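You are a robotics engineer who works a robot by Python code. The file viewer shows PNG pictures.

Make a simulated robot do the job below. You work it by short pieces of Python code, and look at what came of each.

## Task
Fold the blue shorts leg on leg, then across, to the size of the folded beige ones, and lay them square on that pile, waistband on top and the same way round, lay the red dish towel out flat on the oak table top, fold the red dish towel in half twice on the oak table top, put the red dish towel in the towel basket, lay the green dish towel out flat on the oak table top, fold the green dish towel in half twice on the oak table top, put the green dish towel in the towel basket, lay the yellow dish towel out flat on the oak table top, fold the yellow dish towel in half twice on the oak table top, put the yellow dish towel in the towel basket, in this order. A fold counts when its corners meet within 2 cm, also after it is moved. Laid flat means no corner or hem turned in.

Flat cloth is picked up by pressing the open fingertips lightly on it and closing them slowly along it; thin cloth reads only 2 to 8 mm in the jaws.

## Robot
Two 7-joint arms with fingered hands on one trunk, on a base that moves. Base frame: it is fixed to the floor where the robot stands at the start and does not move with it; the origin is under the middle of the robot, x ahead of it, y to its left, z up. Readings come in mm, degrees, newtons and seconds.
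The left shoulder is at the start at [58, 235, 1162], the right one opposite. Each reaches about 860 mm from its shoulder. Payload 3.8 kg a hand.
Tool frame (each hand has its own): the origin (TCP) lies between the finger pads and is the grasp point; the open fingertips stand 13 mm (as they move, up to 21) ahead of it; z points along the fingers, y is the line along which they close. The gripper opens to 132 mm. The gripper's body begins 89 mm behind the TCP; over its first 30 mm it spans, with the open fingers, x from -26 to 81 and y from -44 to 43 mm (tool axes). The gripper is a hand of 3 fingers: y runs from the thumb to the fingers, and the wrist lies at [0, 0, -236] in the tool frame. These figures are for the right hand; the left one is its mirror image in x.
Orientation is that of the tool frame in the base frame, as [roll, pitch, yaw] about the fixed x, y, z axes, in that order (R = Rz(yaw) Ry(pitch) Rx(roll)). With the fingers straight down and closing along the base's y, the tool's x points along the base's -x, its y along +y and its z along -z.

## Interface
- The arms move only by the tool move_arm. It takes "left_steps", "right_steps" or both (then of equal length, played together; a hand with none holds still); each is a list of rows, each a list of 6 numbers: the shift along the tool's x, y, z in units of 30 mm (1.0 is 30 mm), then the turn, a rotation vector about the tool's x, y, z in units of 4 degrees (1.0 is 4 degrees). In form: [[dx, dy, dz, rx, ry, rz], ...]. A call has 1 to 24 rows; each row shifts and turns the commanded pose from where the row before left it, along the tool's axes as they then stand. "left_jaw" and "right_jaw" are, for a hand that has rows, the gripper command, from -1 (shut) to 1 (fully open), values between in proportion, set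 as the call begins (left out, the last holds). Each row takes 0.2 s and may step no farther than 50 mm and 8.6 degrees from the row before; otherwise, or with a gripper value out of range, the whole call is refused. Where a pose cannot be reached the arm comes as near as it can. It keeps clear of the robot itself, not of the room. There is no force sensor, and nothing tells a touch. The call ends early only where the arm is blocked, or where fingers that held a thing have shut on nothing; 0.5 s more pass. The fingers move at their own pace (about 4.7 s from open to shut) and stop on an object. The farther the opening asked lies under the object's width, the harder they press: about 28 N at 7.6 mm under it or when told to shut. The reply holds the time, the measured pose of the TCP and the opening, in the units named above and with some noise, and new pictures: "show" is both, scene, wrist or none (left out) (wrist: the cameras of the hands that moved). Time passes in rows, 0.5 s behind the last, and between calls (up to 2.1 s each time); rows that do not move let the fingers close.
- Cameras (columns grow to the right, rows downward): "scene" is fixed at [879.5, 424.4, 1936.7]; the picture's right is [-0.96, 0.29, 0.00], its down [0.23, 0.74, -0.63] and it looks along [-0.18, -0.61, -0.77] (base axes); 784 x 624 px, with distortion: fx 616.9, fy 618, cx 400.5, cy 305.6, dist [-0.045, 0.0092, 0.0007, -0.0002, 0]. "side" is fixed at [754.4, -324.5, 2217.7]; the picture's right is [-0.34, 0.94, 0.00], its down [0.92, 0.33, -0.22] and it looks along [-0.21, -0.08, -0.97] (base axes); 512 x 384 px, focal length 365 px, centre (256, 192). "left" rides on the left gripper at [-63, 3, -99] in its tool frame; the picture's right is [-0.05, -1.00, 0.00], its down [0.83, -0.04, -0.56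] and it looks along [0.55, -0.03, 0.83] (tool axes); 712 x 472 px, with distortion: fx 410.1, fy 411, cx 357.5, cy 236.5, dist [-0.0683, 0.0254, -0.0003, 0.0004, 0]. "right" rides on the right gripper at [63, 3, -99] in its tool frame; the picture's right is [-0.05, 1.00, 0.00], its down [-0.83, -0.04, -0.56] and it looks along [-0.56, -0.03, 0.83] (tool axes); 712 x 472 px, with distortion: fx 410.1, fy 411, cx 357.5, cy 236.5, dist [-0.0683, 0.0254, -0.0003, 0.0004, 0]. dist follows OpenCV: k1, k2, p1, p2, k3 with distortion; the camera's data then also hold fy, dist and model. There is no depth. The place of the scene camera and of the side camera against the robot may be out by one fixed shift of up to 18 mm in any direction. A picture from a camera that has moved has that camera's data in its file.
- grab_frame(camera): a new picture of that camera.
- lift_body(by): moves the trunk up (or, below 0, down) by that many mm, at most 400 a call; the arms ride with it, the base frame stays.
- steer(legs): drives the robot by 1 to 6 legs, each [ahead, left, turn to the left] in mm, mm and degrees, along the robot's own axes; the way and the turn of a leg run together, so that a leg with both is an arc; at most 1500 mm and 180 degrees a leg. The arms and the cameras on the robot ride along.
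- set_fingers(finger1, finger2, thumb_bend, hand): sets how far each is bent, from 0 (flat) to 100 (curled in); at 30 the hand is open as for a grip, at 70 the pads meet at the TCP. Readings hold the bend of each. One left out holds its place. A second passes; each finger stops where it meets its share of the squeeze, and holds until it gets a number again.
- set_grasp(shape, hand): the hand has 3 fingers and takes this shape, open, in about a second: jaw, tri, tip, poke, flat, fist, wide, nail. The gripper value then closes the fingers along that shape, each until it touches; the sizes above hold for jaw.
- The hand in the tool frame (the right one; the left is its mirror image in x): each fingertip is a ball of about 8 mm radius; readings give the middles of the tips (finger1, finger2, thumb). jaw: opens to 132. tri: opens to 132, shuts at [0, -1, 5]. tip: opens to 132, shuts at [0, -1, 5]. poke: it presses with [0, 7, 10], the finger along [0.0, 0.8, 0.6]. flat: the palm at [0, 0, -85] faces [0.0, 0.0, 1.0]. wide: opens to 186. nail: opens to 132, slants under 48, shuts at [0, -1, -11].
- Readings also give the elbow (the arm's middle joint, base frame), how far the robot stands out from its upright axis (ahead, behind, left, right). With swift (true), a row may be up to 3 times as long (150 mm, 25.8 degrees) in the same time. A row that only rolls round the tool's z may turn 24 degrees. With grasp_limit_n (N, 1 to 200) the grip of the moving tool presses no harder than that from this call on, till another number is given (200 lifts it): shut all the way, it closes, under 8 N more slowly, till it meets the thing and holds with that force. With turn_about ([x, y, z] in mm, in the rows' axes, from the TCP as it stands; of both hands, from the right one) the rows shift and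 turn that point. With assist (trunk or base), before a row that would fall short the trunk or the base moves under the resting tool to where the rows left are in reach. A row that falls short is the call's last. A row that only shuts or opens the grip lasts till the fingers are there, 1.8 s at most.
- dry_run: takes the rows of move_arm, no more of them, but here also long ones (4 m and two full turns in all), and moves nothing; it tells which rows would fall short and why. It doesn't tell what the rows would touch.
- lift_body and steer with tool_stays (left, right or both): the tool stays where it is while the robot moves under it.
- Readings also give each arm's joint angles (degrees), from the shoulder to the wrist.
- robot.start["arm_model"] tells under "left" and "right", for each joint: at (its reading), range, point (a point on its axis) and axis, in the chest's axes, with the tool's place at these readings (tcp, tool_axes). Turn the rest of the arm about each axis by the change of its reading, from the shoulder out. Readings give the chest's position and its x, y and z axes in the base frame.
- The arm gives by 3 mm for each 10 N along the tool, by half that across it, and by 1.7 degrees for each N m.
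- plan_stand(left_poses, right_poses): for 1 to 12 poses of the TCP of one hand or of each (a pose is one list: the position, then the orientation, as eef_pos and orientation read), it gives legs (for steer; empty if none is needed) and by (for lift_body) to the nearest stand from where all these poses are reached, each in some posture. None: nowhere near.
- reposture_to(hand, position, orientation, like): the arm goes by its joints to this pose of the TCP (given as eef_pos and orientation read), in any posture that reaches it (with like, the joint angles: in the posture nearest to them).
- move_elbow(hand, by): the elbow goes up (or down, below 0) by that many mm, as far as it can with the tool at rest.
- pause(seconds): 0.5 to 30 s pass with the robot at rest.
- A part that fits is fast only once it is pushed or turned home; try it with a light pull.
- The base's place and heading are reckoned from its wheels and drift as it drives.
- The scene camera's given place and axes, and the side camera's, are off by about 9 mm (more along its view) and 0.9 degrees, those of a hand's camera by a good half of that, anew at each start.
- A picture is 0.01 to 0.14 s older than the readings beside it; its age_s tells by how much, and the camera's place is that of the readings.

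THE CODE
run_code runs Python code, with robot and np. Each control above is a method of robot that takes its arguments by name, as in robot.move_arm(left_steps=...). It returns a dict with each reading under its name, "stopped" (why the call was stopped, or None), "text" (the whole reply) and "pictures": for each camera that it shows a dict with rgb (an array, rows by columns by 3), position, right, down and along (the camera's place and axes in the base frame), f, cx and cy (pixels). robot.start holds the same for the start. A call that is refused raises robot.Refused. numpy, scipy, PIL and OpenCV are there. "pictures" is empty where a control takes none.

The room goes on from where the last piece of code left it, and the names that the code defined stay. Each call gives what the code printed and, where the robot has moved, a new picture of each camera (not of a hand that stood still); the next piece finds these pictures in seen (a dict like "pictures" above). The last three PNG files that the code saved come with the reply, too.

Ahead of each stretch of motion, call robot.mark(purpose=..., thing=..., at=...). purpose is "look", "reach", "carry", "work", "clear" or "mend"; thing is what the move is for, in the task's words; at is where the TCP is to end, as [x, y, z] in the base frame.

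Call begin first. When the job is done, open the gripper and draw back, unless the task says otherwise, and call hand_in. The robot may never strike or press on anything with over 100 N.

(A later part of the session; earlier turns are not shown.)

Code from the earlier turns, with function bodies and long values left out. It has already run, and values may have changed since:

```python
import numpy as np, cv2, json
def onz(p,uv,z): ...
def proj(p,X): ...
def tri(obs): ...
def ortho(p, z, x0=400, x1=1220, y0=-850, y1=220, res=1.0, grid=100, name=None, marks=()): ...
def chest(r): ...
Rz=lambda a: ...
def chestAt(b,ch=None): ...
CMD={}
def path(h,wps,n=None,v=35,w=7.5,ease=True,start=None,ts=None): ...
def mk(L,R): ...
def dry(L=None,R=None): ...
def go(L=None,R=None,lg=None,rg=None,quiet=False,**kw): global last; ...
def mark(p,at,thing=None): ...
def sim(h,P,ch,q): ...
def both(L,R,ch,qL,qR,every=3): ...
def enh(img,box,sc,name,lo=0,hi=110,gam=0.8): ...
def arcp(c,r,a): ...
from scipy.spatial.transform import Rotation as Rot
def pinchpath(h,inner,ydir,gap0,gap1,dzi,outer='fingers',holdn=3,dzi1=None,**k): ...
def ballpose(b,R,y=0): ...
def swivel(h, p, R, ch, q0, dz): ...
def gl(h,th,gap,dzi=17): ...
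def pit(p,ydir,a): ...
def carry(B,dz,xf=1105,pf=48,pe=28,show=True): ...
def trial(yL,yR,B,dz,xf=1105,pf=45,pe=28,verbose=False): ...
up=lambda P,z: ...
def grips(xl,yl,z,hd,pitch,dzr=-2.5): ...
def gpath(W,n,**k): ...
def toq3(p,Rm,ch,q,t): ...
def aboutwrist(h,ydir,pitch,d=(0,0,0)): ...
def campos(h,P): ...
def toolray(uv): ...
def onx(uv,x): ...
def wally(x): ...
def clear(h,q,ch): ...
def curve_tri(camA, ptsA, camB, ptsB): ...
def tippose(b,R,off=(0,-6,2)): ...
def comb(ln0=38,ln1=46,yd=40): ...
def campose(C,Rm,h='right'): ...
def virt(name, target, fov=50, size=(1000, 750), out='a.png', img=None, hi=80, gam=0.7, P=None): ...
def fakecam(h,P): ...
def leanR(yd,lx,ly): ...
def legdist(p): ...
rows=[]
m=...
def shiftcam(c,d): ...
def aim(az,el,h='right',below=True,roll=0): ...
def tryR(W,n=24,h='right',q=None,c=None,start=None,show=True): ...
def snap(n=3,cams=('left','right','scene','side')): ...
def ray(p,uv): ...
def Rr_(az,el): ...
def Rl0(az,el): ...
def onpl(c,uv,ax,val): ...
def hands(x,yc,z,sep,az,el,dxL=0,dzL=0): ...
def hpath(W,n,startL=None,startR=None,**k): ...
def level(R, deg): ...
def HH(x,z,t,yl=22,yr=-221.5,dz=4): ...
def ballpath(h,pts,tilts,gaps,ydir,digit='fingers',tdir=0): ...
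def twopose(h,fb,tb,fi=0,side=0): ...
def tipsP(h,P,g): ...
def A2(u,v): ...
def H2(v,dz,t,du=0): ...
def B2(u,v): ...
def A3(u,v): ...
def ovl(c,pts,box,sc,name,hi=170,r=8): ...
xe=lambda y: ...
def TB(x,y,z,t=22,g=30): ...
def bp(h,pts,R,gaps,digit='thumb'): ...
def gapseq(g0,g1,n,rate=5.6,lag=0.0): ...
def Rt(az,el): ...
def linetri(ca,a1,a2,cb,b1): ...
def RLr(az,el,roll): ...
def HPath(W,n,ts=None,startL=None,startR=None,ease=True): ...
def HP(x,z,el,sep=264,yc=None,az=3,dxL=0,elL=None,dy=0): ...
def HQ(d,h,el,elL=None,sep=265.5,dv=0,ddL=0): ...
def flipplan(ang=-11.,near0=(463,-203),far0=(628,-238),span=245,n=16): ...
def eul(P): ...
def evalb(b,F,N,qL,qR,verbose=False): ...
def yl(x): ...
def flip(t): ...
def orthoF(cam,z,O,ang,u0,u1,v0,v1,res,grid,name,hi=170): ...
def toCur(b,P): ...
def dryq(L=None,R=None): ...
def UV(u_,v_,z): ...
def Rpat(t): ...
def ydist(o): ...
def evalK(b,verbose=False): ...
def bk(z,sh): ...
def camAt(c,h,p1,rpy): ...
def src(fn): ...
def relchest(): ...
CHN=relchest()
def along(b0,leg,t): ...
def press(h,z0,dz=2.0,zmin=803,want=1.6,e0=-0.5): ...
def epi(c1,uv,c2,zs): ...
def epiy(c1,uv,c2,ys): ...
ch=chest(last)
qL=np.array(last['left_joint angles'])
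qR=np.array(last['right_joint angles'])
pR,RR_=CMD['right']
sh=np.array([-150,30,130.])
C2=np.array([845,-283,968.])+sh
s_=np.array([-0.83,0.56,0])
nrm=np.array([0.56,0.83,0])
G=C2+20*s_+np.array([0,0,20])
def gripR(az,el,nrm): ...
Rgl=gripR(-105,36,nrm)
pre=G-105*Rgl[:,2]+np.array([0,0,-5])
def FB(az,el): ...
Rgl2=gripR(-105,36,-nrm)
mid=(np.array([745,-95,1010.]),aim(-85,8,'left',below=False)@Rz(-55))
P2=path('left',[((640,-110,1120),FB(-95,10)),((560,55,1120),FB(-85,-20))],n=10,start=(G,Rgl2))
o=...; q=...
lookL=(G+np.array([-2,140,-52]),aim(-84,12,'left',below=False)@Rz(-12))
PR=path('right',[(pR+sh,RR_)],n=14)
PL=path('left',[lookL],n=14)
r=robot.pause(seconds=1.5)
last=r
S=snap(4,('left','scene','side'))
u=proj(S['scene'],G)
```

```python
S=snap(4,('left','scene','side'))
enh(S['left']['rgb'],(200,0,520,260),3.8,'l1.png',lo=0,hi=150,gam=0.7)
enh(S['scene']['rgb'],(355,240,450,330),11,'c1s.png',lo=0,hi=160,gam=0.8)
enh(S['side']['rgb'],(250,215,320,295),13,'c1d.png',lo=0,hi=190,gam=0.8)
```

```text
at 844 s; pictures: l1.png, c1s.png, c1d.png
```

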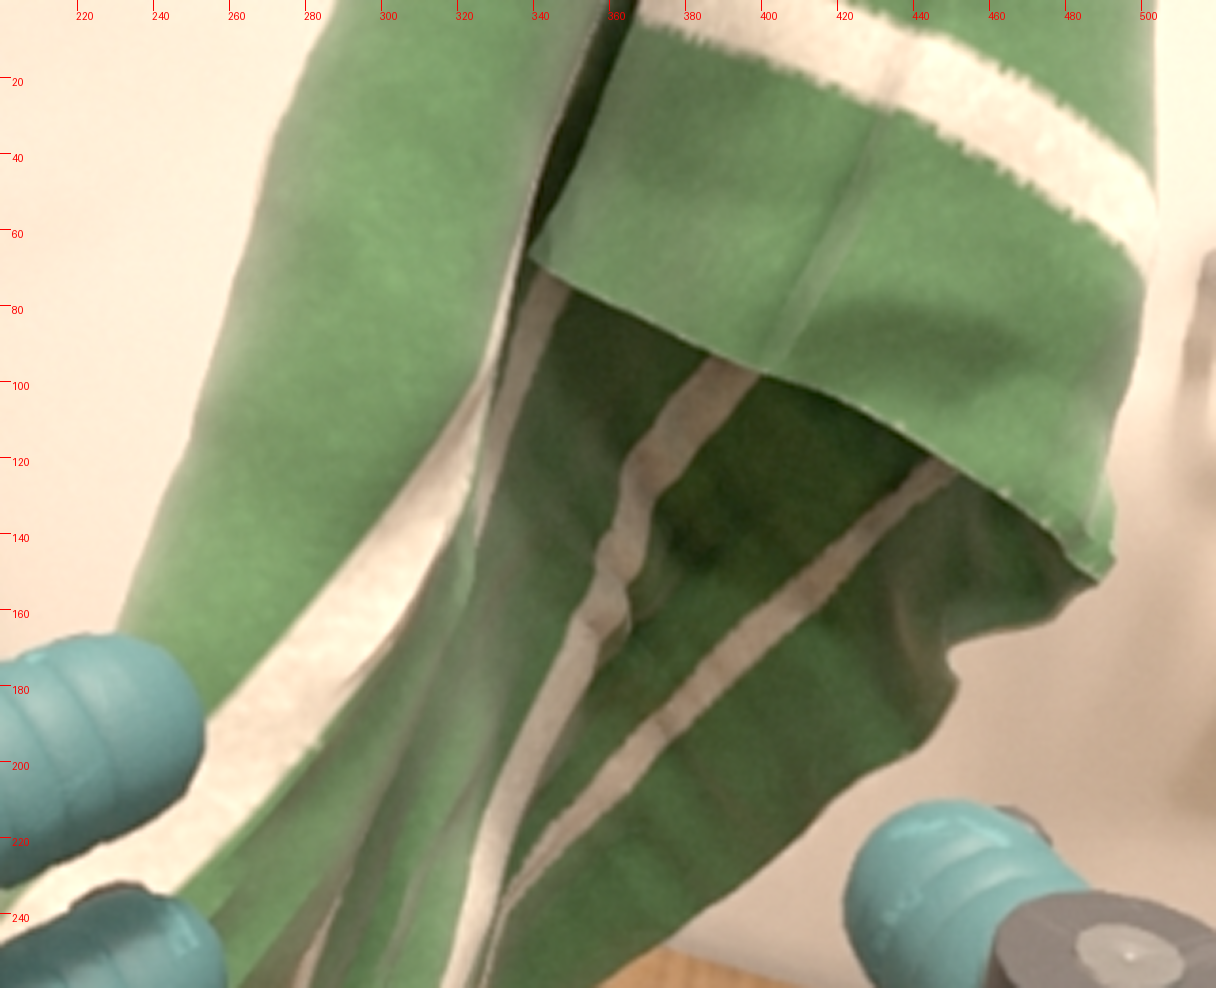

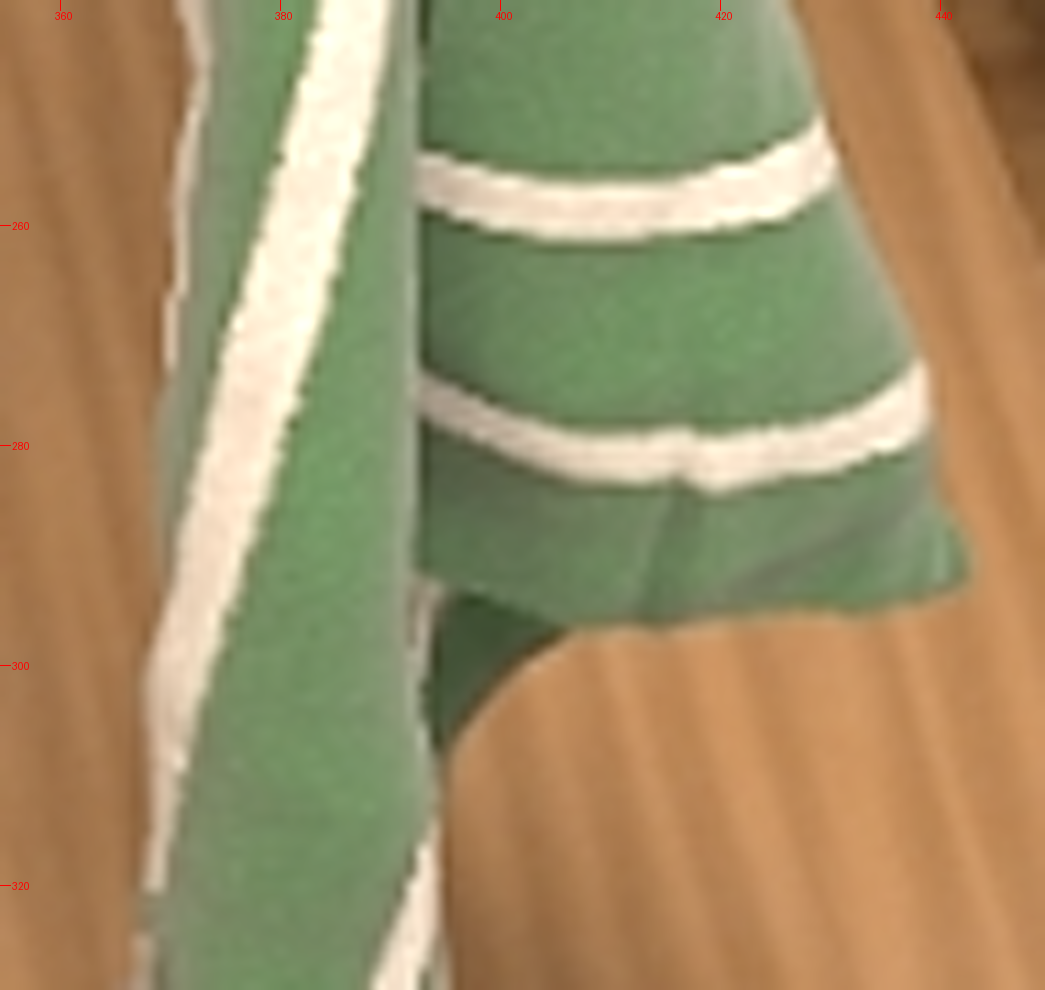

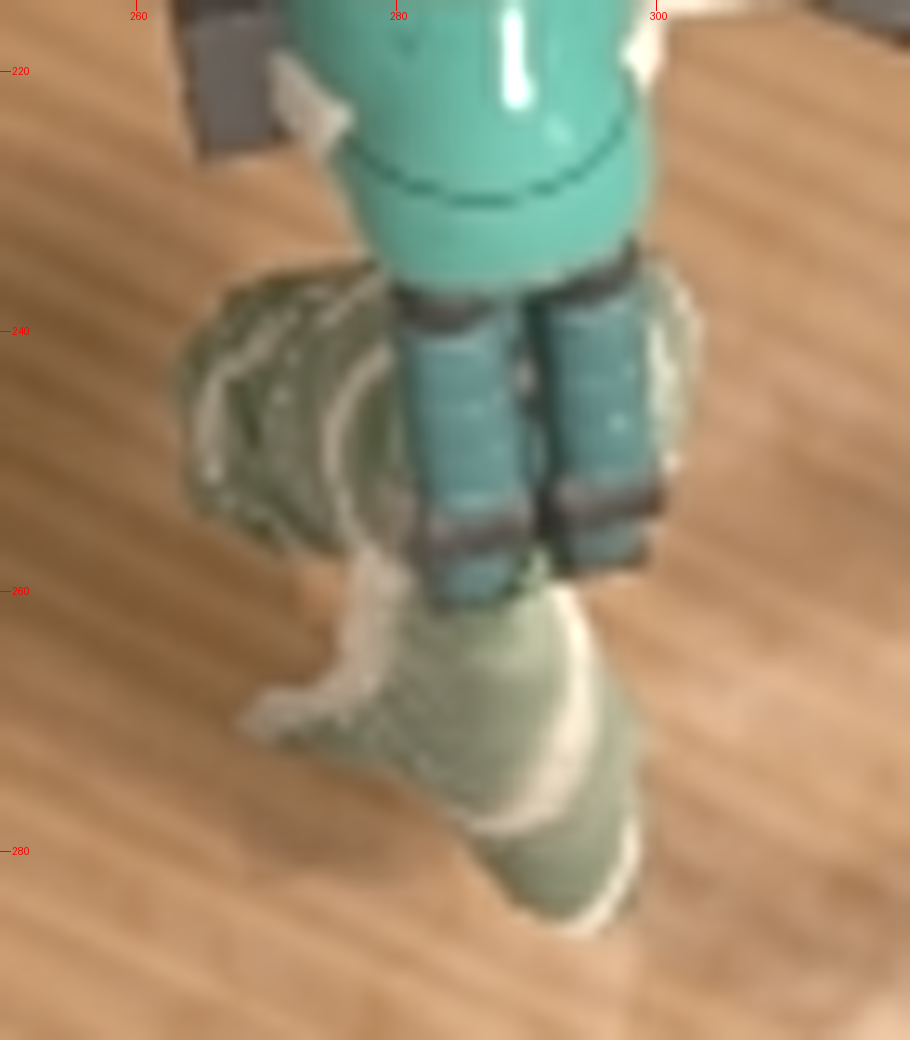

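```python
cl,sc_,sd=S['left'],S['scene'],S['side']
print(cl['position'])
for nm,a,b in [('crease bottom',(403,98),(413,296.5)),('crease stripe',(432,28),(417,283.5)),('edge at inner stripe',(346,71),(393.5,292.3)),('kink',(488,152),(442.5,292))]:
    print(nm,tri([(cl,a),(sc_,b)]))
for nm,uv in [('corner',(338.5,67)),('e2',(370,84)),('hem up',(366,7)),('inner stripe',(330,130)),('column',(322,115))]:
    print(nm); epiy(cl,uv,sc_,[-220,-235,-250,-265,-280,-295,-310])
```

```text
[ 677.    10.9 1112.1]
crease bottom (array([ 661.4, -219.1, 1108.6]), [0.16154070752403168, 0.1615407075242059])
crease stripe (array([ 656.9, -215.6, 1144.8]), [0.6540634390932992, 0.6540634390930422])
edge at inner stripe (array([ 693.9, -232.3, 1114.4]), [1.5830796925049926, 1.583079692505174])
kink (array([ 604.7, -227. , 1093.1]), [0.8433141437877893, 0.8433141437875714])
corner
   [ 699. -220. 1115.] [391.9 298.5] [294.5 265.4]
   [ 700. -235. 1115.] [388.7 292.1] [289.5 264.1]
   [ 702. -250. 1115.] [385.5 285.9] [284.6 262.8]
   [ 703. -265. 1115.] [382.4 279.7] [279.6 261.5]
   [ 704. -280. 1116.] [379.4 273.7] [274.6 260.2]
   [ 706. -295. 1116.] [376.4 267.7] [269.7 258.8]
   [ 707. -310. 1116.] [373.4 261.8] [264.7 257.5]
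e2
   [ 680. -220. 1111.] [402.2 297.7] [296.4 259.6]
   [ 681. -235. 1111.] [399.6 291.3] [291.5 257.9]
   [ 681. -250. 1111.] [397.  285.1] [286.7 256.2]
   [ 681. -265. 1111.] [394.5 278.9] [281.9 254.5]
   [ 681. -280. 1111.] [392.  272.9] [277.1 252.8]
   [ 682. -295. 1110.] [389.6 266.9] [272.4 251.1]
   [ 682. -310. 1110.] [387.2 261.1] [267.6 249.5]
hem up
   [ 692. -220. 1146.] [395.6 285.6] [296.4 263. ]
   [ 693. -235. 1148.] [392.5 278.4] [291.4 261.5]
   [ 694. -250. 1151.] [389.5 271.2] [286.4 259.9]
   [ 695. -265. 1153.] [386.6 264.2] [281.4 258.4]
   [ 696. -280. 1155.] [383.6 257.2] [276.3 256.9]
   [ 697. -295. 1157.] [380.7 250.4] [271.3 255.3]
   [ 698. -310. 1159.] [377.9 243.6] [266.2 253.8]
inner stripe
   [ 695. -220. 1082.] [393.8 310.1] [293.7 264.7]
   [ 697. -235. 1080.] [390.7 304.6] [288.9 263.3]
   [ 698. -250. 1078.] [387.8 299.1] [284. 262.]
   [ 699. -265. 1076.] [384.9 293.8] [279.2 260.7]
   [ 700. -280. 1074.] [382.  288.5] [274.4 259.4]
   [ 701. -295. 1072.] [379.2 283.4] [269.6 258.1]
   [ 703. -310. 1070.] [376.5 278.3] [264.9 256.8]
column
   [ 702. -220. 1089.] [390.4 308.5] [293.3 266.6]
   [ 703. -235. 1087.] [387.1 302.8] [288.4 265.3]
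   [ 705. -250. 1086.] [384.  297.2] [283.5 264.1]
   [ 706. -265. 1084.] [380.9 291.7] [278.6 262.9]
   [ 708. -280. 1083.] [377.8 286.4] [273.7 261.7]
   [ 710. -295. 1081.] [374.8 281.1] [268.8 260.5]
   [ 711. -310. 1080.] [371.9 275.9] [264.  259.3]
at 844 s; pictures: none, as the robot has not moved
```

```python
for z in (950,1000,1050): print(np.round(onz(sd,(294,286),z)),np.round(onz(sd,(299,274),z)))
C2=np.array([700,-233,1115.]); s_=np.array([-0.93,0.33,-0.15]); hd=np.array([-0.14,0.05,0.99]); nrm=np.cross(s_,hd); nrm/=np.linalg.norm(nrm)
Rg2=gripR(-103,42,-nrm); print(np.round(Rg2,2))
F=C2+23*s_+21*hd-12*nrm
up_=np.array([0,0,1.])
Wb=[F+50*nrm-48*up_,F+12*nrm-44*up_,F-3*nrm-34*up_,F-2*nrm]
W=bp('left',Wb,Rg2,[51]*4,digit='fingers')
ch=chest(last); qL=np.array(last['left_joint angles']); qR=np.array(last['right_joint angles'])
PL=path('left',W,n=24,ts=[0,15,18,20.5,24]) if False else None
P1=path('left',[W[0]],n=16,ease=False)
P2=path('left',W[1:],n=8,start=W[0],ease=False)
PL=P1+P2
for o_ in sim('left',PL,ch,qL)[::3]: print(round(o_[0],1),np.round(o_[1]),np.round(o_[2]),np.round(o_[4]))
m=np.array(mk('left',PL)); print(np.round(np.linalg.norm(m[:,:3],axis=1)*30),np.round(np.linalg.norm(m[:,3:],axis=1)*4,1))
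for p_,R_ in PL[9::2]: print(np.round(p_+R_@np.array([-66,3,-99.])), np.round(tipsP('left',(p_,R_),51)).tolist())
dry(PL,None)
```

```text
[ 754. -185.  950.] [ 711. -182.  950.]
[ 754. -190. 1000.] [ 713. -187. 1000.]
[ 754. -196. 1050.] [ 715. -193. 1050.]
[[-0.9 -0.3 -0.2]
 [ 0.3 -0.6 -0.7]
 [ 0.1 -0.7  0.7]]
0.1 [  42.   45.  -24.  112.  -40.   38. -148.] [450. 319. 937.] [ 678. -106. 1069.]
0.1 [  47.   42.  -27.  104.  -31.   45. -139.] [474. 300. 940.] [ 682. -118. 1076.]
0.0 [  51.   39.  -30.   97.  -23.   51. -129.] [493. 278. 941.] [ 687. -129. 1084.]
0.0 [  54.   35.  -33.   91.  -15.   56. -119.] [507. 254. 940.] [ 691. -141. 1091.]
0.0 [  56.   31.  -36.   86.   -8.   59. -109.] [516. 230. 936.] [ 695. -153. 1099.]
0.0 [ 57.  28. -38.  83.  -1.  60. -99.] [520. 208. 930.] [ 700. -165. 1106.]
0.2 [  58.   24.  -40.   83.   -2.   57. -100.] [522. 190. 927.] [ 688. -197. 1109.]
0.0 [  59.   23.  -40.   86.   -2.   53. -100.] [528. 180. 930.] [ 682. -215. 1129.]
Traceback (most recent call last):
  File "code477", line 14, in <module>
    m=np.array(mk('left',PL)); print(np.round(np.linalg.norm(m[:,:3],axis=1)*30),np.round(np.linalg.norm(m[:,3:],axis=1)*4,1))
               ~~^^^^^^^^^^^
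  File "code17", line 21, in mk
    if P: kw[h+'_steps']=rows(*CMD[h],list(P)+[P[-1]]*(n-len(P)))
                         ~~~~^^^^^^^^^^^^^^^^^^^^^^^^^^^^^^^^^^^^
ValueError: not enough values to unpack (expected 2, got 1)
at 844 s; pictures: none, as the robot has not moved
```

```python
def rsz(h,P):
    m=np.array(rows(*CMD[h],list(P))); return np.round(np.linalg.norm(m[:,:3],axis=1)*30).astype(int).tolist(),np.round(np.linalg.norm(m[:,3:],axis=1)*4,1).tolist()
print(rsz('left',PL))
for p_,R_ in PL[9::2]: print(np.round(p_+R_@np.array([-66,3,-99.])), np.round(tipsP('left',(p_,R_),51)).tolist())
dry(PL,None)
```

```text
([5, 5, 5, 5, 5, 5, 5, 5, 5, 5, 5, 5, 5, 5, 5, 5, 12, 11, 11, 12, 11, 9, 11, 14], [6.3, 6.3, 6.3, 6.3, 6.3, 6.3, 6.3, 6.3, 6.3, 6.3, 6.3, 6.3, 6.3, 6.3, 6.3, 6.3, 0.0, 0.0, 0.0, 0.0, 0.0, 0.0, 0.0, 0.0])
[ 771.  -57. 1067.] [[712.0, -162.0, 1071.0], [690.0, -162.0, 1062.0], [679.0, -128.0, 1121.0]]
[ 778.  -76. 1054.] [[708.0, -173.0, 1074.0], [685.0, -170.0, 1069.0], [689.0, -133.0, 1126.0]]
[ 780.  -96. 1041.] [[704.0, -183.0, 1078.0], [681.0, -178.0, 1077.0], [699.0, -140.0, 1131.0]]
[ 777. -117. 1029.] [[700.0, -192.0, 1083.0], [677.0, -184.0, 1086.0], [710.0, -147.0, 1134.0]]
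[ 769. -139. 1031.] [[692.0, -214.0, 1085.0], [669.0, -206.0, 1088.0], [702.0, -169.0, 1136.0]]
[ 762. -159. 1036.] [[685.0, -235.0, 1090.0], [662.0, -227.0, 1093.0], [695.0, -190.0, 1141.0]]
[ 759. -167. 1052.] [[682.0, -242.0, 1107.0], [660.0, -234.0, 1110.0], [692.0, -197.0, 1157.0]]
[ 760. -166. 1077.] [[682.0, -241.0, 1131.0], [660.0, -233.0, 1134.0], [692.0, -196.0, 1182.0]]
every row is in reach
at 844 s; pictures: scene, side
```

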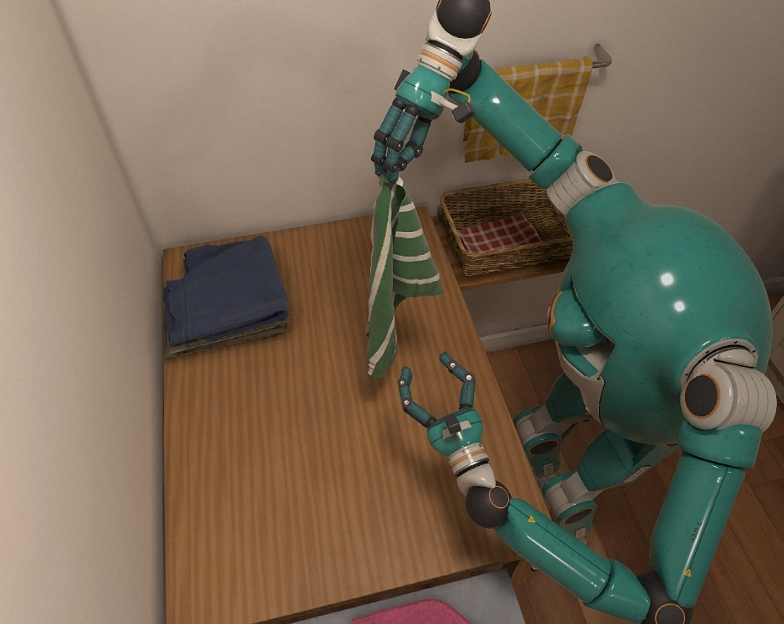

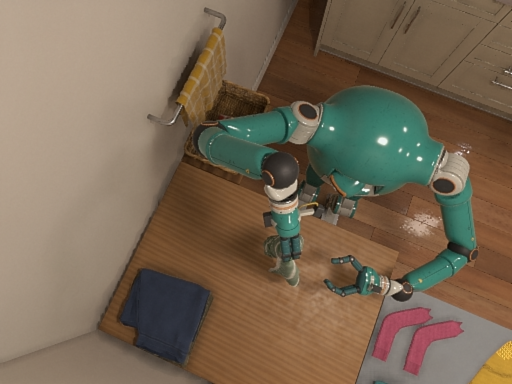

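```python
ex=np.array([1.,0,0])
Wb=[F+50*nrm-46*up_-16*ex,F+12*nrm-42*up_-8*ex,F-2*nrm-32*up_-3*ex,F-1*nrm+1.5*ex]
W=bp('left',Wb,Rg2,[51]*4,digit='fingers')
P1=path('left',[W[0]],n=14,ease=False)
P2=path('left',W[1:],n=9,start=W[0],ease=False)
PL=P1+P2
print(rsz('left',PL))
r=go(PL,None)
S=snap(3,('left','scene'))
enh(S['left']['rgb'],(150,0,600,380),2.7,'l1.png',lo=0,hi=130,gam=0.7)
enh(S['scene']['rgb'],(355,225,450,315),11,'c1s.png',lo=0,hi=160,gam=0.8)
```

```text
([5, 5, 5, 5, 5, 5, 5, 5, 5, 5, 5, 5, 5, 5, 10, 10, 9, 9, 11, 8, 8, 10, 11], [7.2, 7.2, 7.2, 7.2, 7.2, 7.2, 7.2, 7.2, 7.2, 7.2, 7.2, 7.2, 7.2, 7.2, 0.0, 0.0, 0.0, 0.0, 0.0, 0.0, 0.0, 0.0, 0.0])
t 849.0 stopped None base [232.8, -108.7, -0.8] chest [248.5, -112.2, 1146.0] trunk [-441.0, 40.0]
  left [683.9, -212.9, 1154.5] [-47.7, -6.9, 160.5] gap 51.1 q [ 61.  24. -38.  88.  -2.  50. -97.] el [534. 181. 938.]
  right [694.6, -264.3, 1355.3] [140.3, 0.1, 122.2] gap 0.0 q [130.  72. -49.  95. 106. -98.  31.] el [ 485. -544. 1330.]
  err left [-0.3 -0.1  0.5] [ 0.  -0.3  0. ] gap 51.1 tipz [1131.  1134.4 1183.4]
at 849 s; pictures: scene, left, side, l1.png, c1s.png
```

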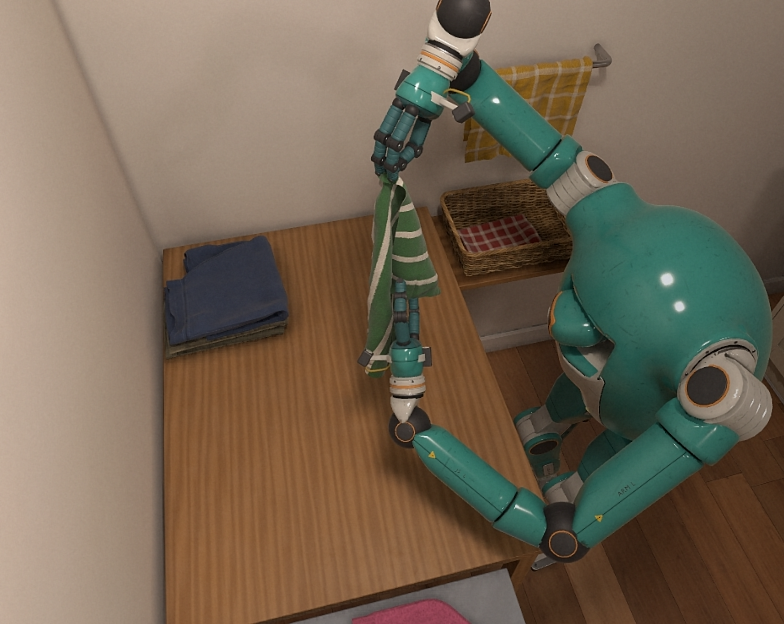

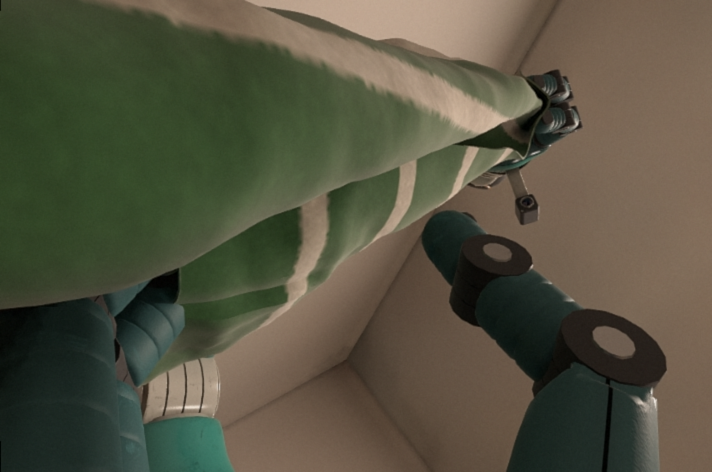

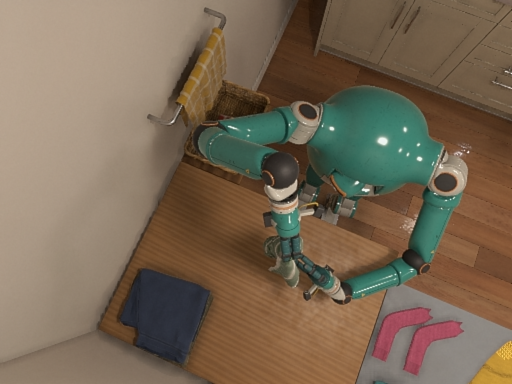

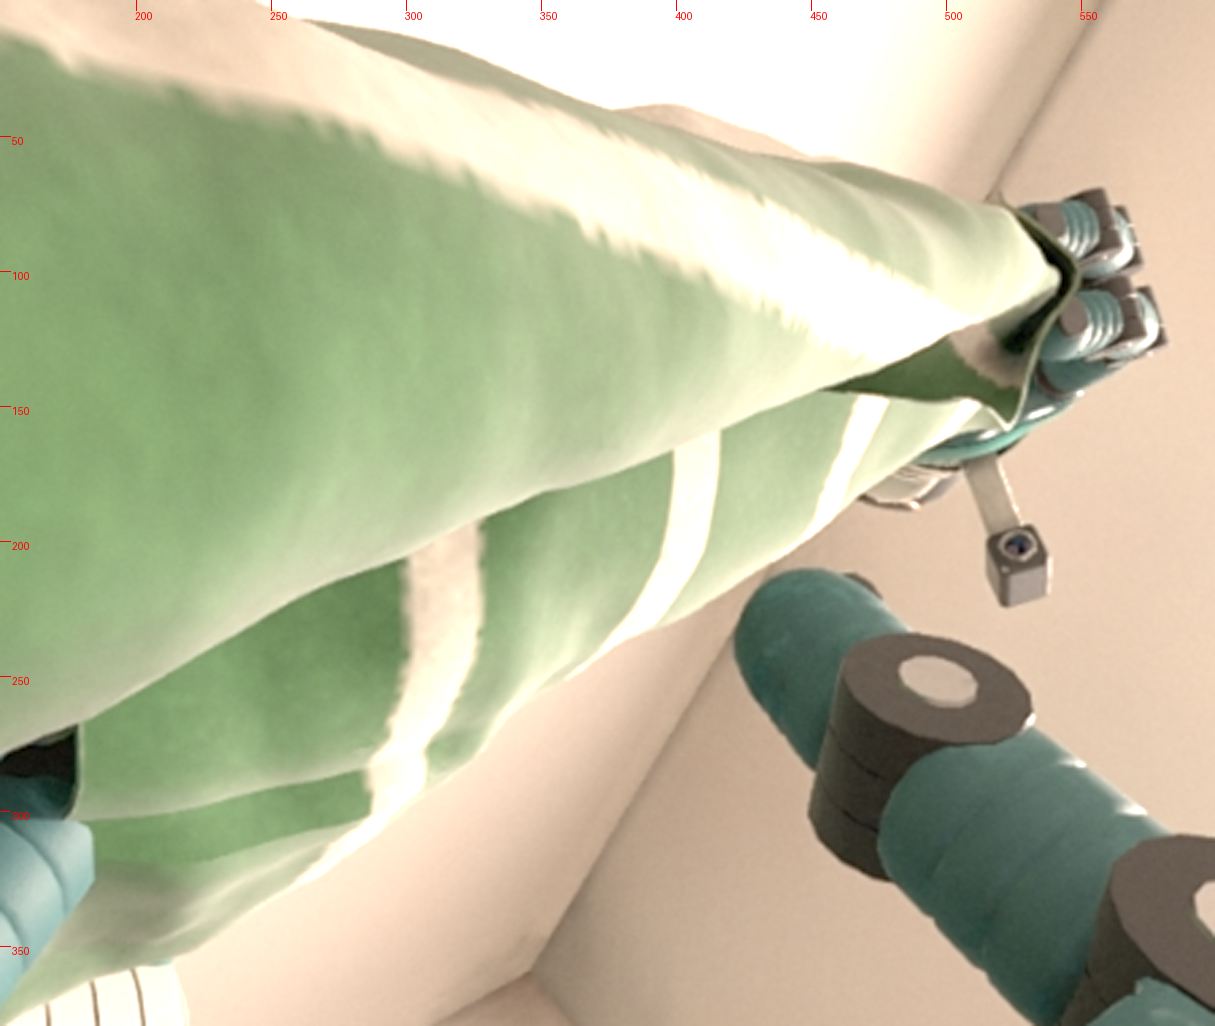

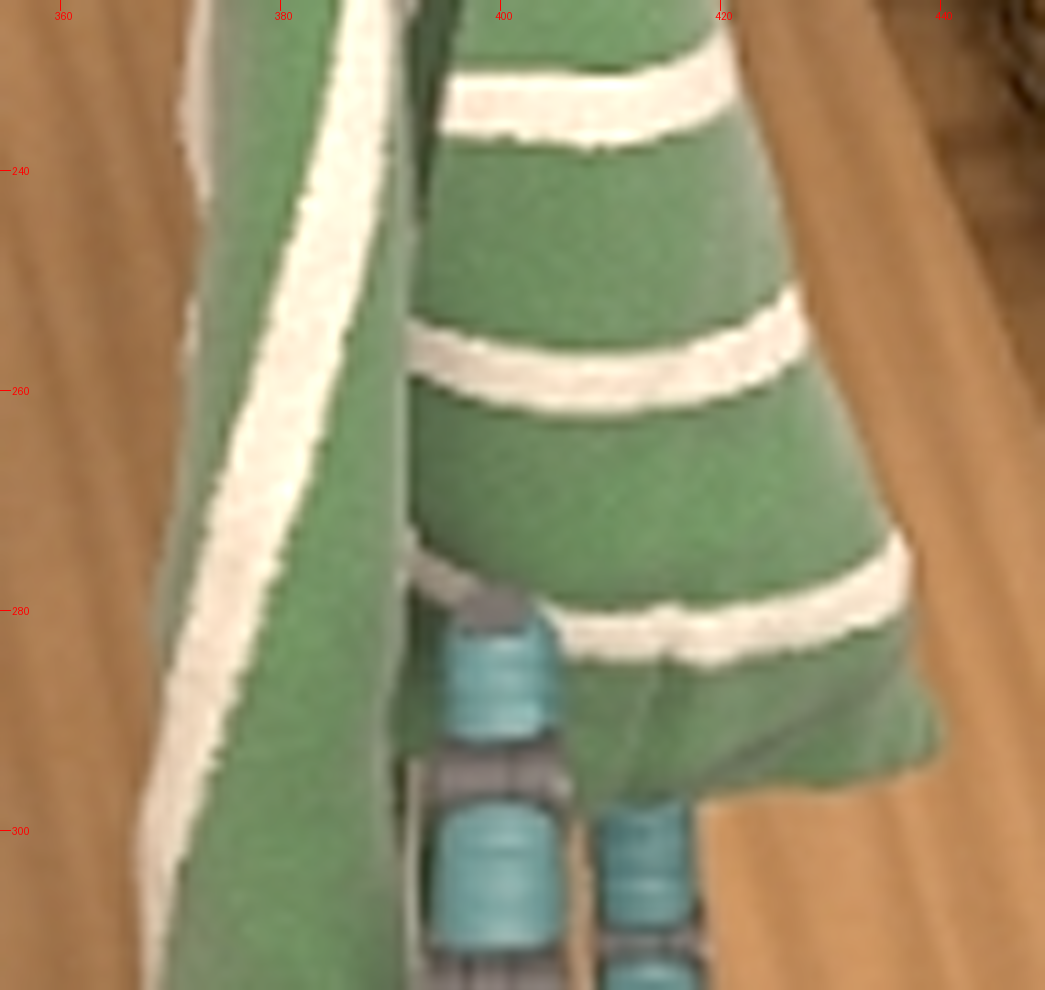

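```python
p,R=CMD['left']
fb=p+R@np.array([0,51.1/2+8.3,4.6])
gs=gapseq(51.1,-6,12,lag=0.3)
pts=[fb+min(1,(i+1)/4)*(-2.5*s_+2*nrm+1.5*up_) for i in range(12)]
P=bp('left',pts,R,gs,digit='fingers')
r=go(P,None,lg=0)
print(last['left_fingertips'],last['left_bend'])
S=snap(3,('left','scene'))
enh(S['scene']['rgb'],(355,225,450,315),11,'c1s.png',lo=0,hi=160,gam=0.8)
```

```text
t 852.0 stopped None base [232.8, -108.7, -0.8] chest [248.6, -112.2, 1146.0] trunk [-441.0, 40.0]
  left [678.0, -228.8, 1135.8] [-47.6, -7.0, 160.5] gap 0.0 q [ 60.  21. -39.  86.  -4.  51. -99.] el [529. 168. 929.]
  right [694.6, -264.3, 1355.3] [140.3, 0.1, 122.2] gap 0.0 q [130.  72. -49.  95. 106. -98.  31.] el [ 485. -544. 1330.]
  err left [-0.2  0.2  0.8] [-0.1 -0.2  0. ] gap 0.0 tipz [1135.1 1137.9 1143.5]
[[-11.7, 4.9, 6.4], [11.5, 4.8, 6.3], [-0.2, -6.6, 4.3]] [71.0, 71.0, 70.0]
at 853 s; pictures: scene, left, side, c1s.png
```

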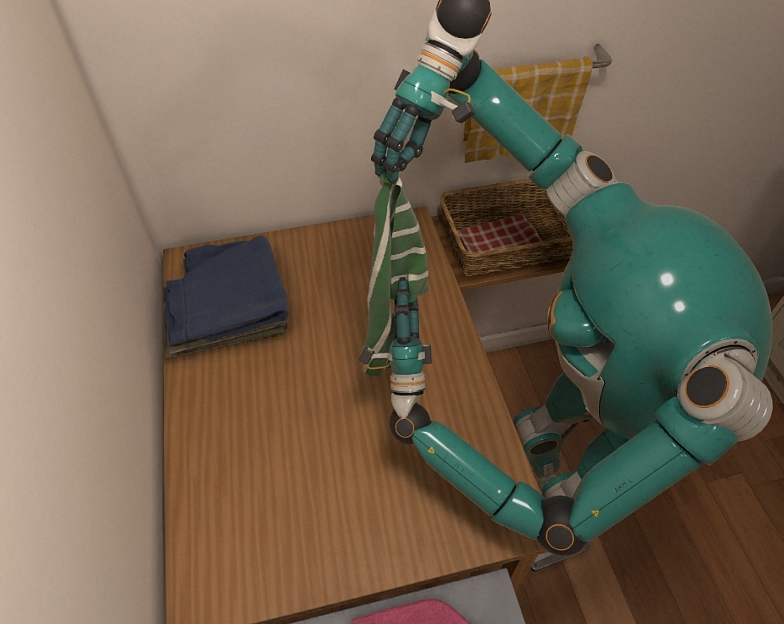

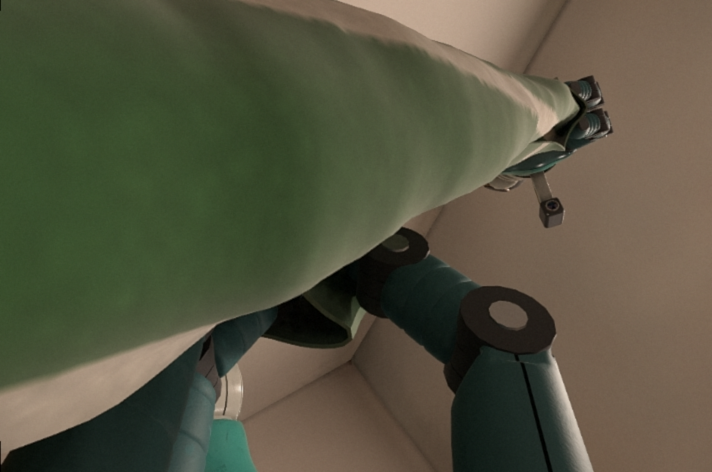

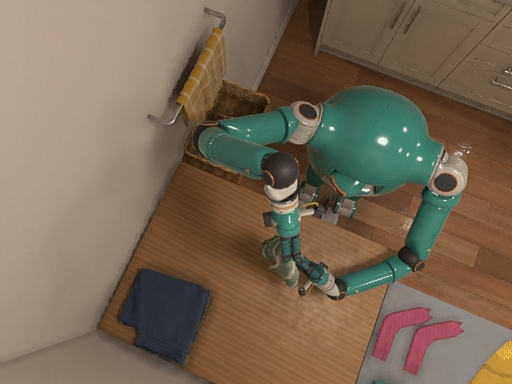

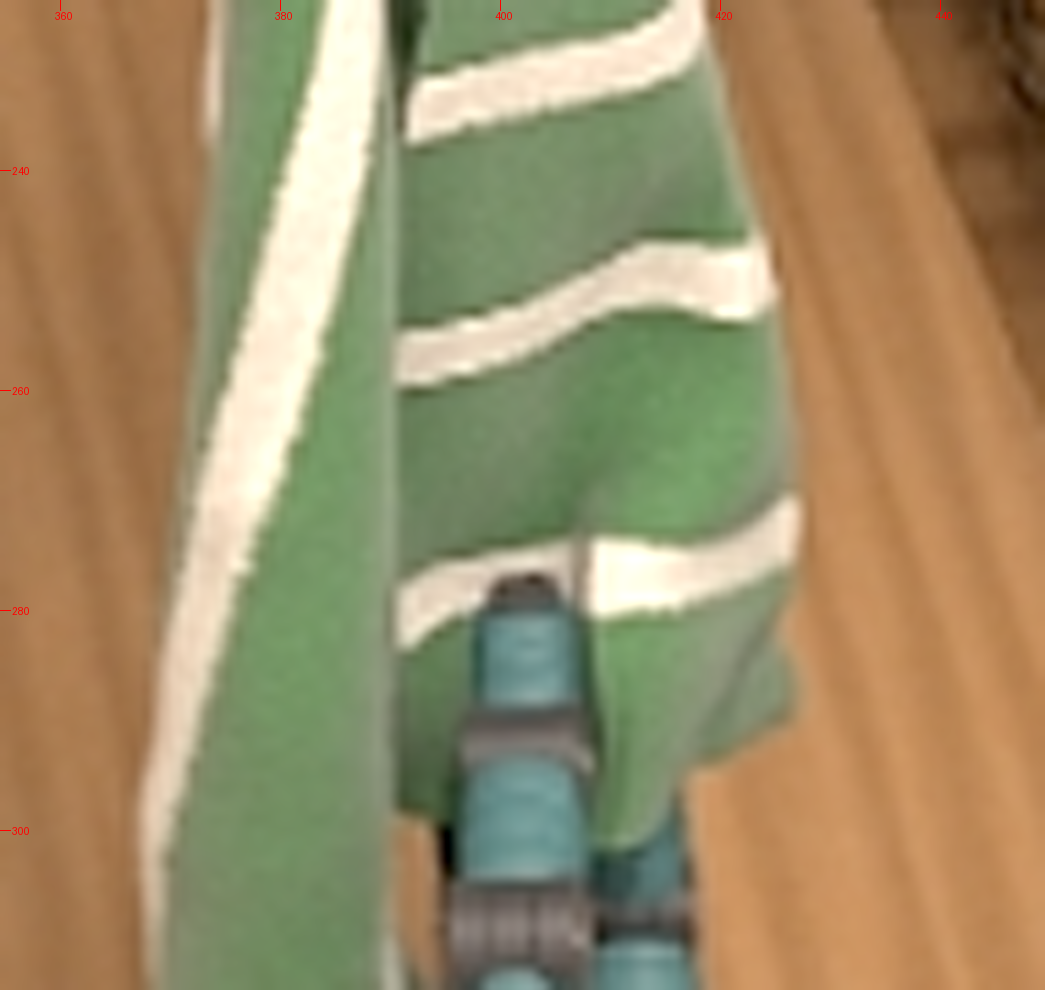

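```python
from scipy.spatial.transform import Slerp
ch=chest(last); qL=np.array(last['left_joint angles']); qR=np.array(last['right_joint angles'])
pL0,RL0=CMD['left']; pR0,RR0=CMD['right']
ev=np.array([np.sin(np.radians(3)),np.cos(np.radians(3)),0]); eu=np.array([ev[1],-ev[0],0])
mid1=np.array([622,-80,1232.]); sep=218
def spread(n,RL1,RR1):
    d0=pL0-pR0; l0=np.linalg.norm(d0); u0=d0/l0; ang=np.arccos(u0@ev)
    sL=Slerp([0,1],Rot.from_matrix([RL0,RL1])); sR=Slerp([0,1],Rot.from_matrix([RR0,RR1]))
    L=[];R=[]
    for i in range(1,n+1):
        t=i/n; t=0.5*t+0.5*(3*t*t-2*t**3)
        u=(np.sin((1-t)*ang)*u0+np.sin(t*ang)*ev)/np.sin(ang)
        l=l0+(sep-l0)*min(1,2*t)
        m=(pL0+pR0)/2*(1-t)+mid1*t
        L.append((m+u*l/2,sL(t).as_matrix())); R.append((m-u*l/2,sR(t).as_matrix()))
    return L,R
PL,PR=spread(16,FB(-93,-12),Rt(0,-66))
both(PL,PR,ch,qL,qR,3); print(rsz('left',PL),rsz('right',PR)); dry(PL,PR)
qL2=sim('left',PL,ch,qL)[-1][1]; qR2=sim('right',PR,ch,qR)[-1][1]
b2=(58,-100,0); ch2=chestAt(b2,CHN)
def pair(x,z,azL,elL,elR,sep=222,yc=-80):
    m=np.array([x,yc-0.052*(x-480),z]); return ((m+ev*sep/2,FB(azL,elL)),(m-ev*sep/2,Rt(-3,elR)))
Ws=[pair(445,1232,-93,-12,-66),pair(445,1080,-93,-15,-85),pair(470,950,-90,-20,-90),pair(560,880,-88,-25,-90),pair(700,860,-82,-28,-88)]
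both([w[0] for w in Ws],[w[1] for w in Ws],ch2,qL2,qR2,1)
b3=(250,-110,0); ch3=chestAt(b3,CHN)
Ws3=[pair(860,850,-82,-30,-88),pair(880,820,-82,-38,-88)]
both([w[0] for w in Ws3],[w[1] for w in Ws3],ch3,np.array([64,60,-51,76,-49,50,-74.]),np.array([85,55,-70,60,90,-78,25.]),1)
```

```text
0 L 0 [ 676. -217. 1136.] [ 59.  24. -39.  89.  -4.  50. -98.] R 0 [ 692. -265. 1353.] [131.  72. -49.  96. 106. -98.  33.] elR [ 484. -545. 1331.] d 403
3 L 0 [ 668. -165. 1143.] [ 58.  38. -39. 100.  -5.  45. -92.] R 0 [ 679. -261. 1342.] [ 133.   72.  -51.   98.  106. -100.   41.] elR [ 483. -541. 1337.] d 421
6 L 0 [ 657. -101. 1160.] [ 59.  57. -36. 109.  -5.  43. -84.] R 0 [ 662. -252. 1319.] [ 134.   70.  -54.  103.  107. -102.   52.] elR [ 485. -533. 1343.] d 422
9 L 0 [ 645.  -41. 1186.] [ 61.  75. -33. 114.  -5.  47. -77.] R 0 [ 644. -234. 1287.] [ 136.   68.  -57.  108.  108. -104.   66.] elR [ 493. -519. 1349.] d 395
12 L 0 [ 635.    3. 1212.] [ 64.  88. -30. 114.  -6.  53. -70.] R 0 [ 627. -210. 1255.] [ 137.   63.  -60.  111.  109. -104.   79.] elR [ 505. -497. 1354.] d 357
15 L 0 [ 628.   29. 1232.] [ 68.  95. -30. 112.  -9.  58. -65.] R 0 [ 616. -189. 1232.] [ 137.   59.  -63.  112.  110. -104.   88.] elR [ 516. -474. 1358.] d 325
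([12, 15, 18, 20, 22, 23, 23, 23, 22, 21, 20, 18, 16, 13, 11, 8], [2.1, 2.6, 3.1, 3.5, 3.9, 4.1, 4.3, 4.4, 4.4, 4.3, 4.1, 3.9, 3.5, 3.1, 2.6, 2.1]) ([3, 5, 6, 7, 9, 10, 12, 13, 14, 14, 15, 15, 14, 13, 11, 9], [1.3, 1.7, 2.0, 2.3, 2.5, 2.6, 2.7, 2.8, 2.8, 2.7, 2.6, 2.5, 2.3, 2.0, 1.7, 1.3])
every row is in reach
0 L 0 [ 451.   33. 1232.] [ 70.  93. -31. 113. -11.  57. -63.] R 0 [ 439. -189. 1232.] [ 138.   61.  -63.  114.  111. -105.   90.] elR [ 339. -470. 1360.] d 324
1 L 0 [ 451.   33. 1080.] [ 54.  89. -36. 118. -16.  51. -81.] R 0 [ 439. -189. 1080.] [118.  59. -67. 119. 110. -96.  91.] elR [ 385. -482. 1274.] d 324
2 L 0 [476.  31. 950.] [ 50.  80. -46. 111. -29.  46. -86.] R 0 [ 464. -190.  950.] [104.  55. -74. 117.  96. -87.  87.] elR [ 405. -483. 1198.] d 324
3 L 0 [566.  27. 880.] [ 60.  65. -54.  88. -38.  52. -86.] R 0 [ 554. -195.  880.] [ 98.  48. -78.  96.  90. -83.  72.] elR [ 419. -459. 1154.] d 324
4 L 0 [706.  19. 860.] [ 75.  44. -57.  46. -41.  64. -91.] R 0 [ 694. -202.  860.] [ 99.  31. -78.  51.  90. -81.  43.] elR [ 440. -369. 1133.] d 324
0 L 0 [866.  11. 850.] [ 68.  49. -52.  60. -49.  59. -83.] R 0 [ 854. -211.  850.] [ 95.  36. -74.  64.  84. -83.  51.] elR [ 626. -410. 1119.] d 324
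1 L 0 [886.  10. 820.] [ 74.  44. -57.  51. -54.  61. -82.] R 0 [ 874. -212.  820.] [ 94.  31. -75.  54.  84. -80.  45.] elR [ 628. -386. 1103.] d 324
at 854 s; pictures: scene, side
```

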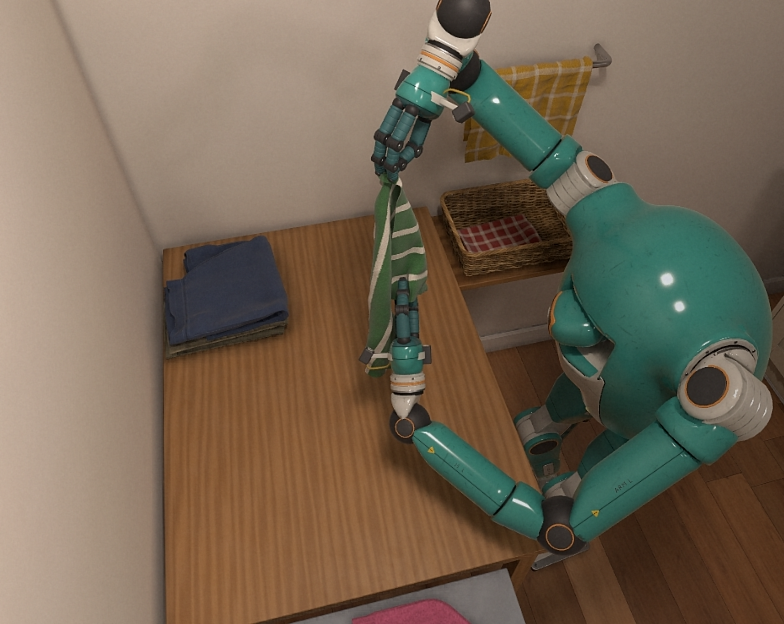

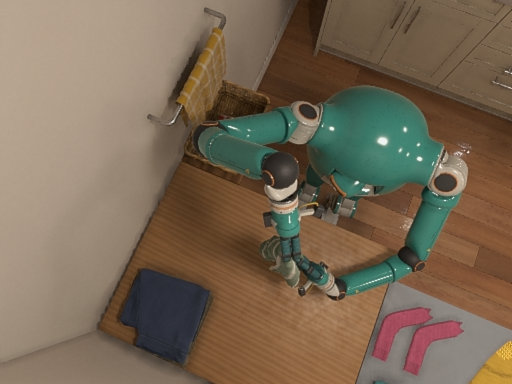

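```python
mark('work',mid1)
r=go(PL,PR)
print(last['left_fingertips'],last['right_fingertips'])
S=snap(2,('scene',))
enh(S['scene']['rgb'],(330,200,560,520),3.6,'c1s.png',lo=0,hi=180,gam=0.8)
```

```text
t 858.1 stopped None base [232.8, -108.7, -0.8] chest [249.0, -112.3, 1145.1] trunk [-441.0, 40.0]
  left [627.9, 29.0, 1232.6] [-102.1, 0.1, 177.3] gap 0.0 q [ 69.  96. -31. 112.  -8.  57. -66.] el [ 401.  425. 1207.]
  right [615.4, -188.5, 1231.5] [155.8, 0.0, 89.9] gap 0.0 q [ 140.   59.  -65.  112.  111. -102.   87.] el [ 511. -475. 1363.]
  err left [0.2 0.1 0.6] [ 0.1 -0.1  0.3] gap 0.0 tipz [1228.4 1227.  1235.4]
  err right [-0.9  0.4 -0.5] [-0.  -0.2 -0.1] gap 0.0 tipz [1227.3 1227.  1225.5]
[[-11.9, 3.0, 6.1], [11.3, 4.5, 5.5], [0.0, -3.5, 3.1]] [[13.2, 0.7, 4.9], [-13.2, -0.4, 4.7], [1.3, -6.6, 3.6]]
at 858 s; pictures: scene, right, left, side, c1s.png
```

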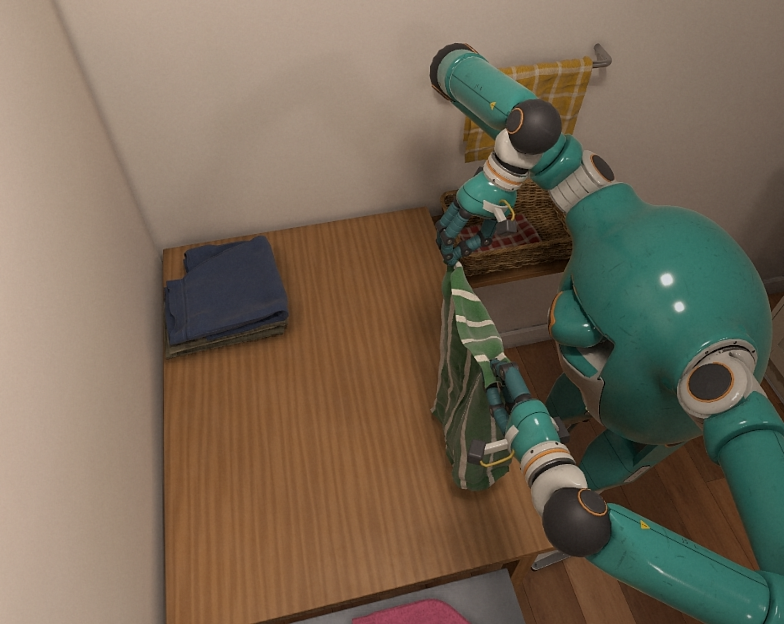

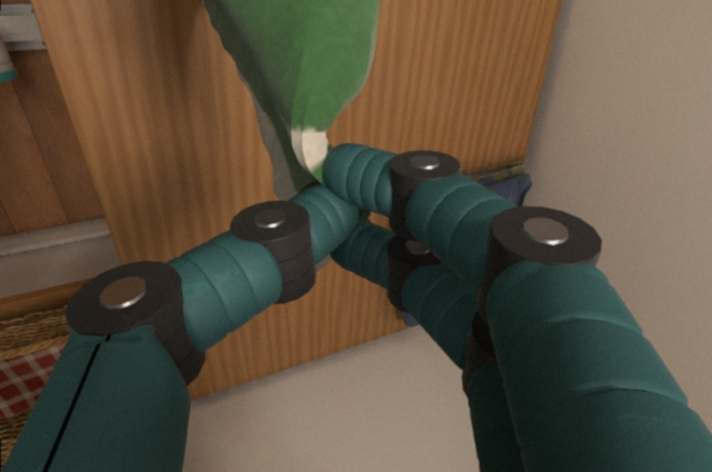

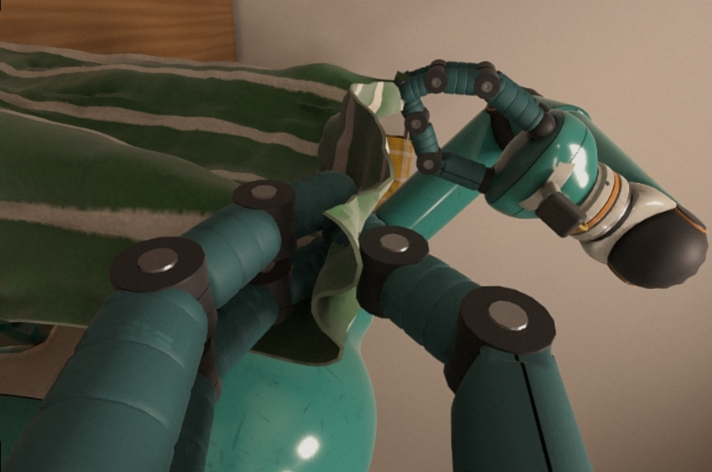

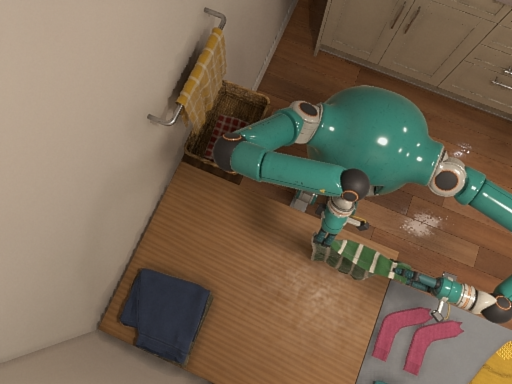

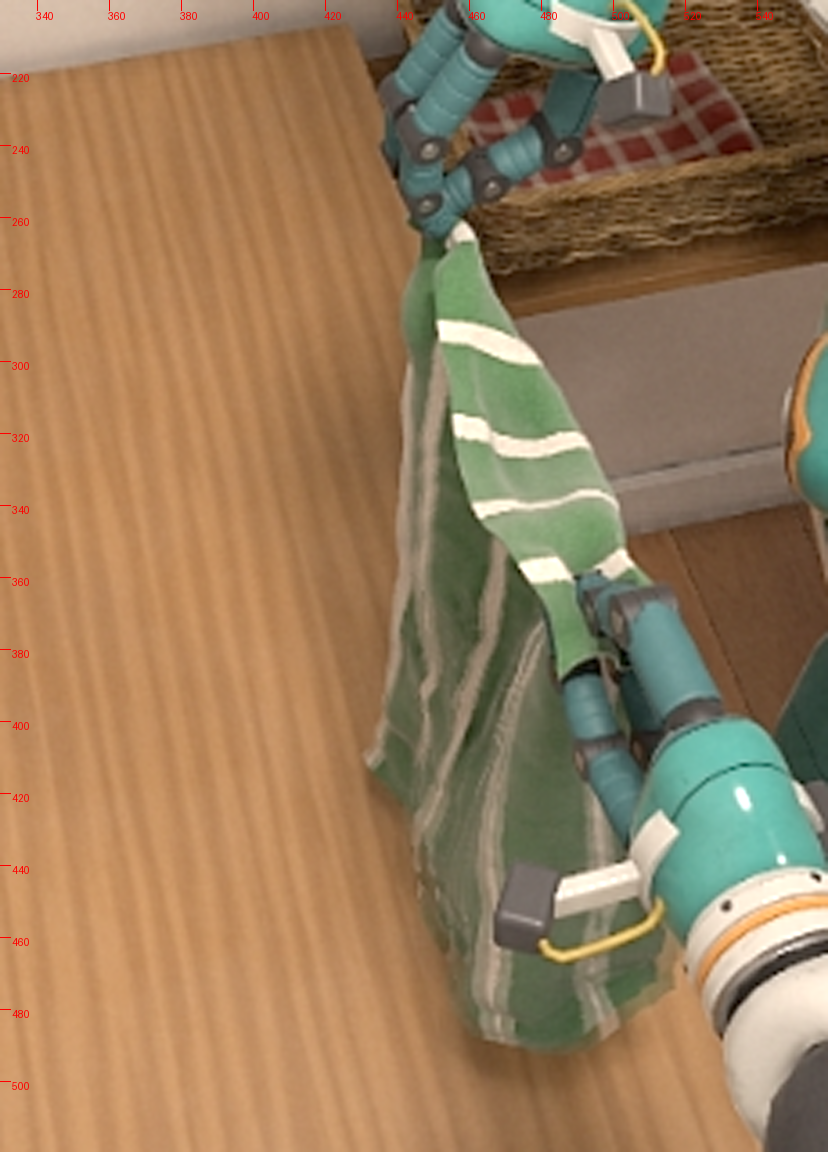

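```python
S=snap(5,('scene','side','left','right'))
ortho(S['side'],1228,540,700,-250,110,res=0.3,grid=20,name='a.png')
enh(S['scene']['rgb'],(415,370,535,505),8,'c1s.png',lo=0,hi=150,gam=0.7)
enh(S['left']['rgb'],(200,40,480,380),3,'l1.png',lo=0,hi=150,gam=0.7)
print(robot.grab_frame(camera='left')['left_fingertips'] if 'left_fingertips' in robot.grab_frame(camera='left') else '')
```

```text
at 861 s; pictures: a.png, c1s.png, l1.png
```

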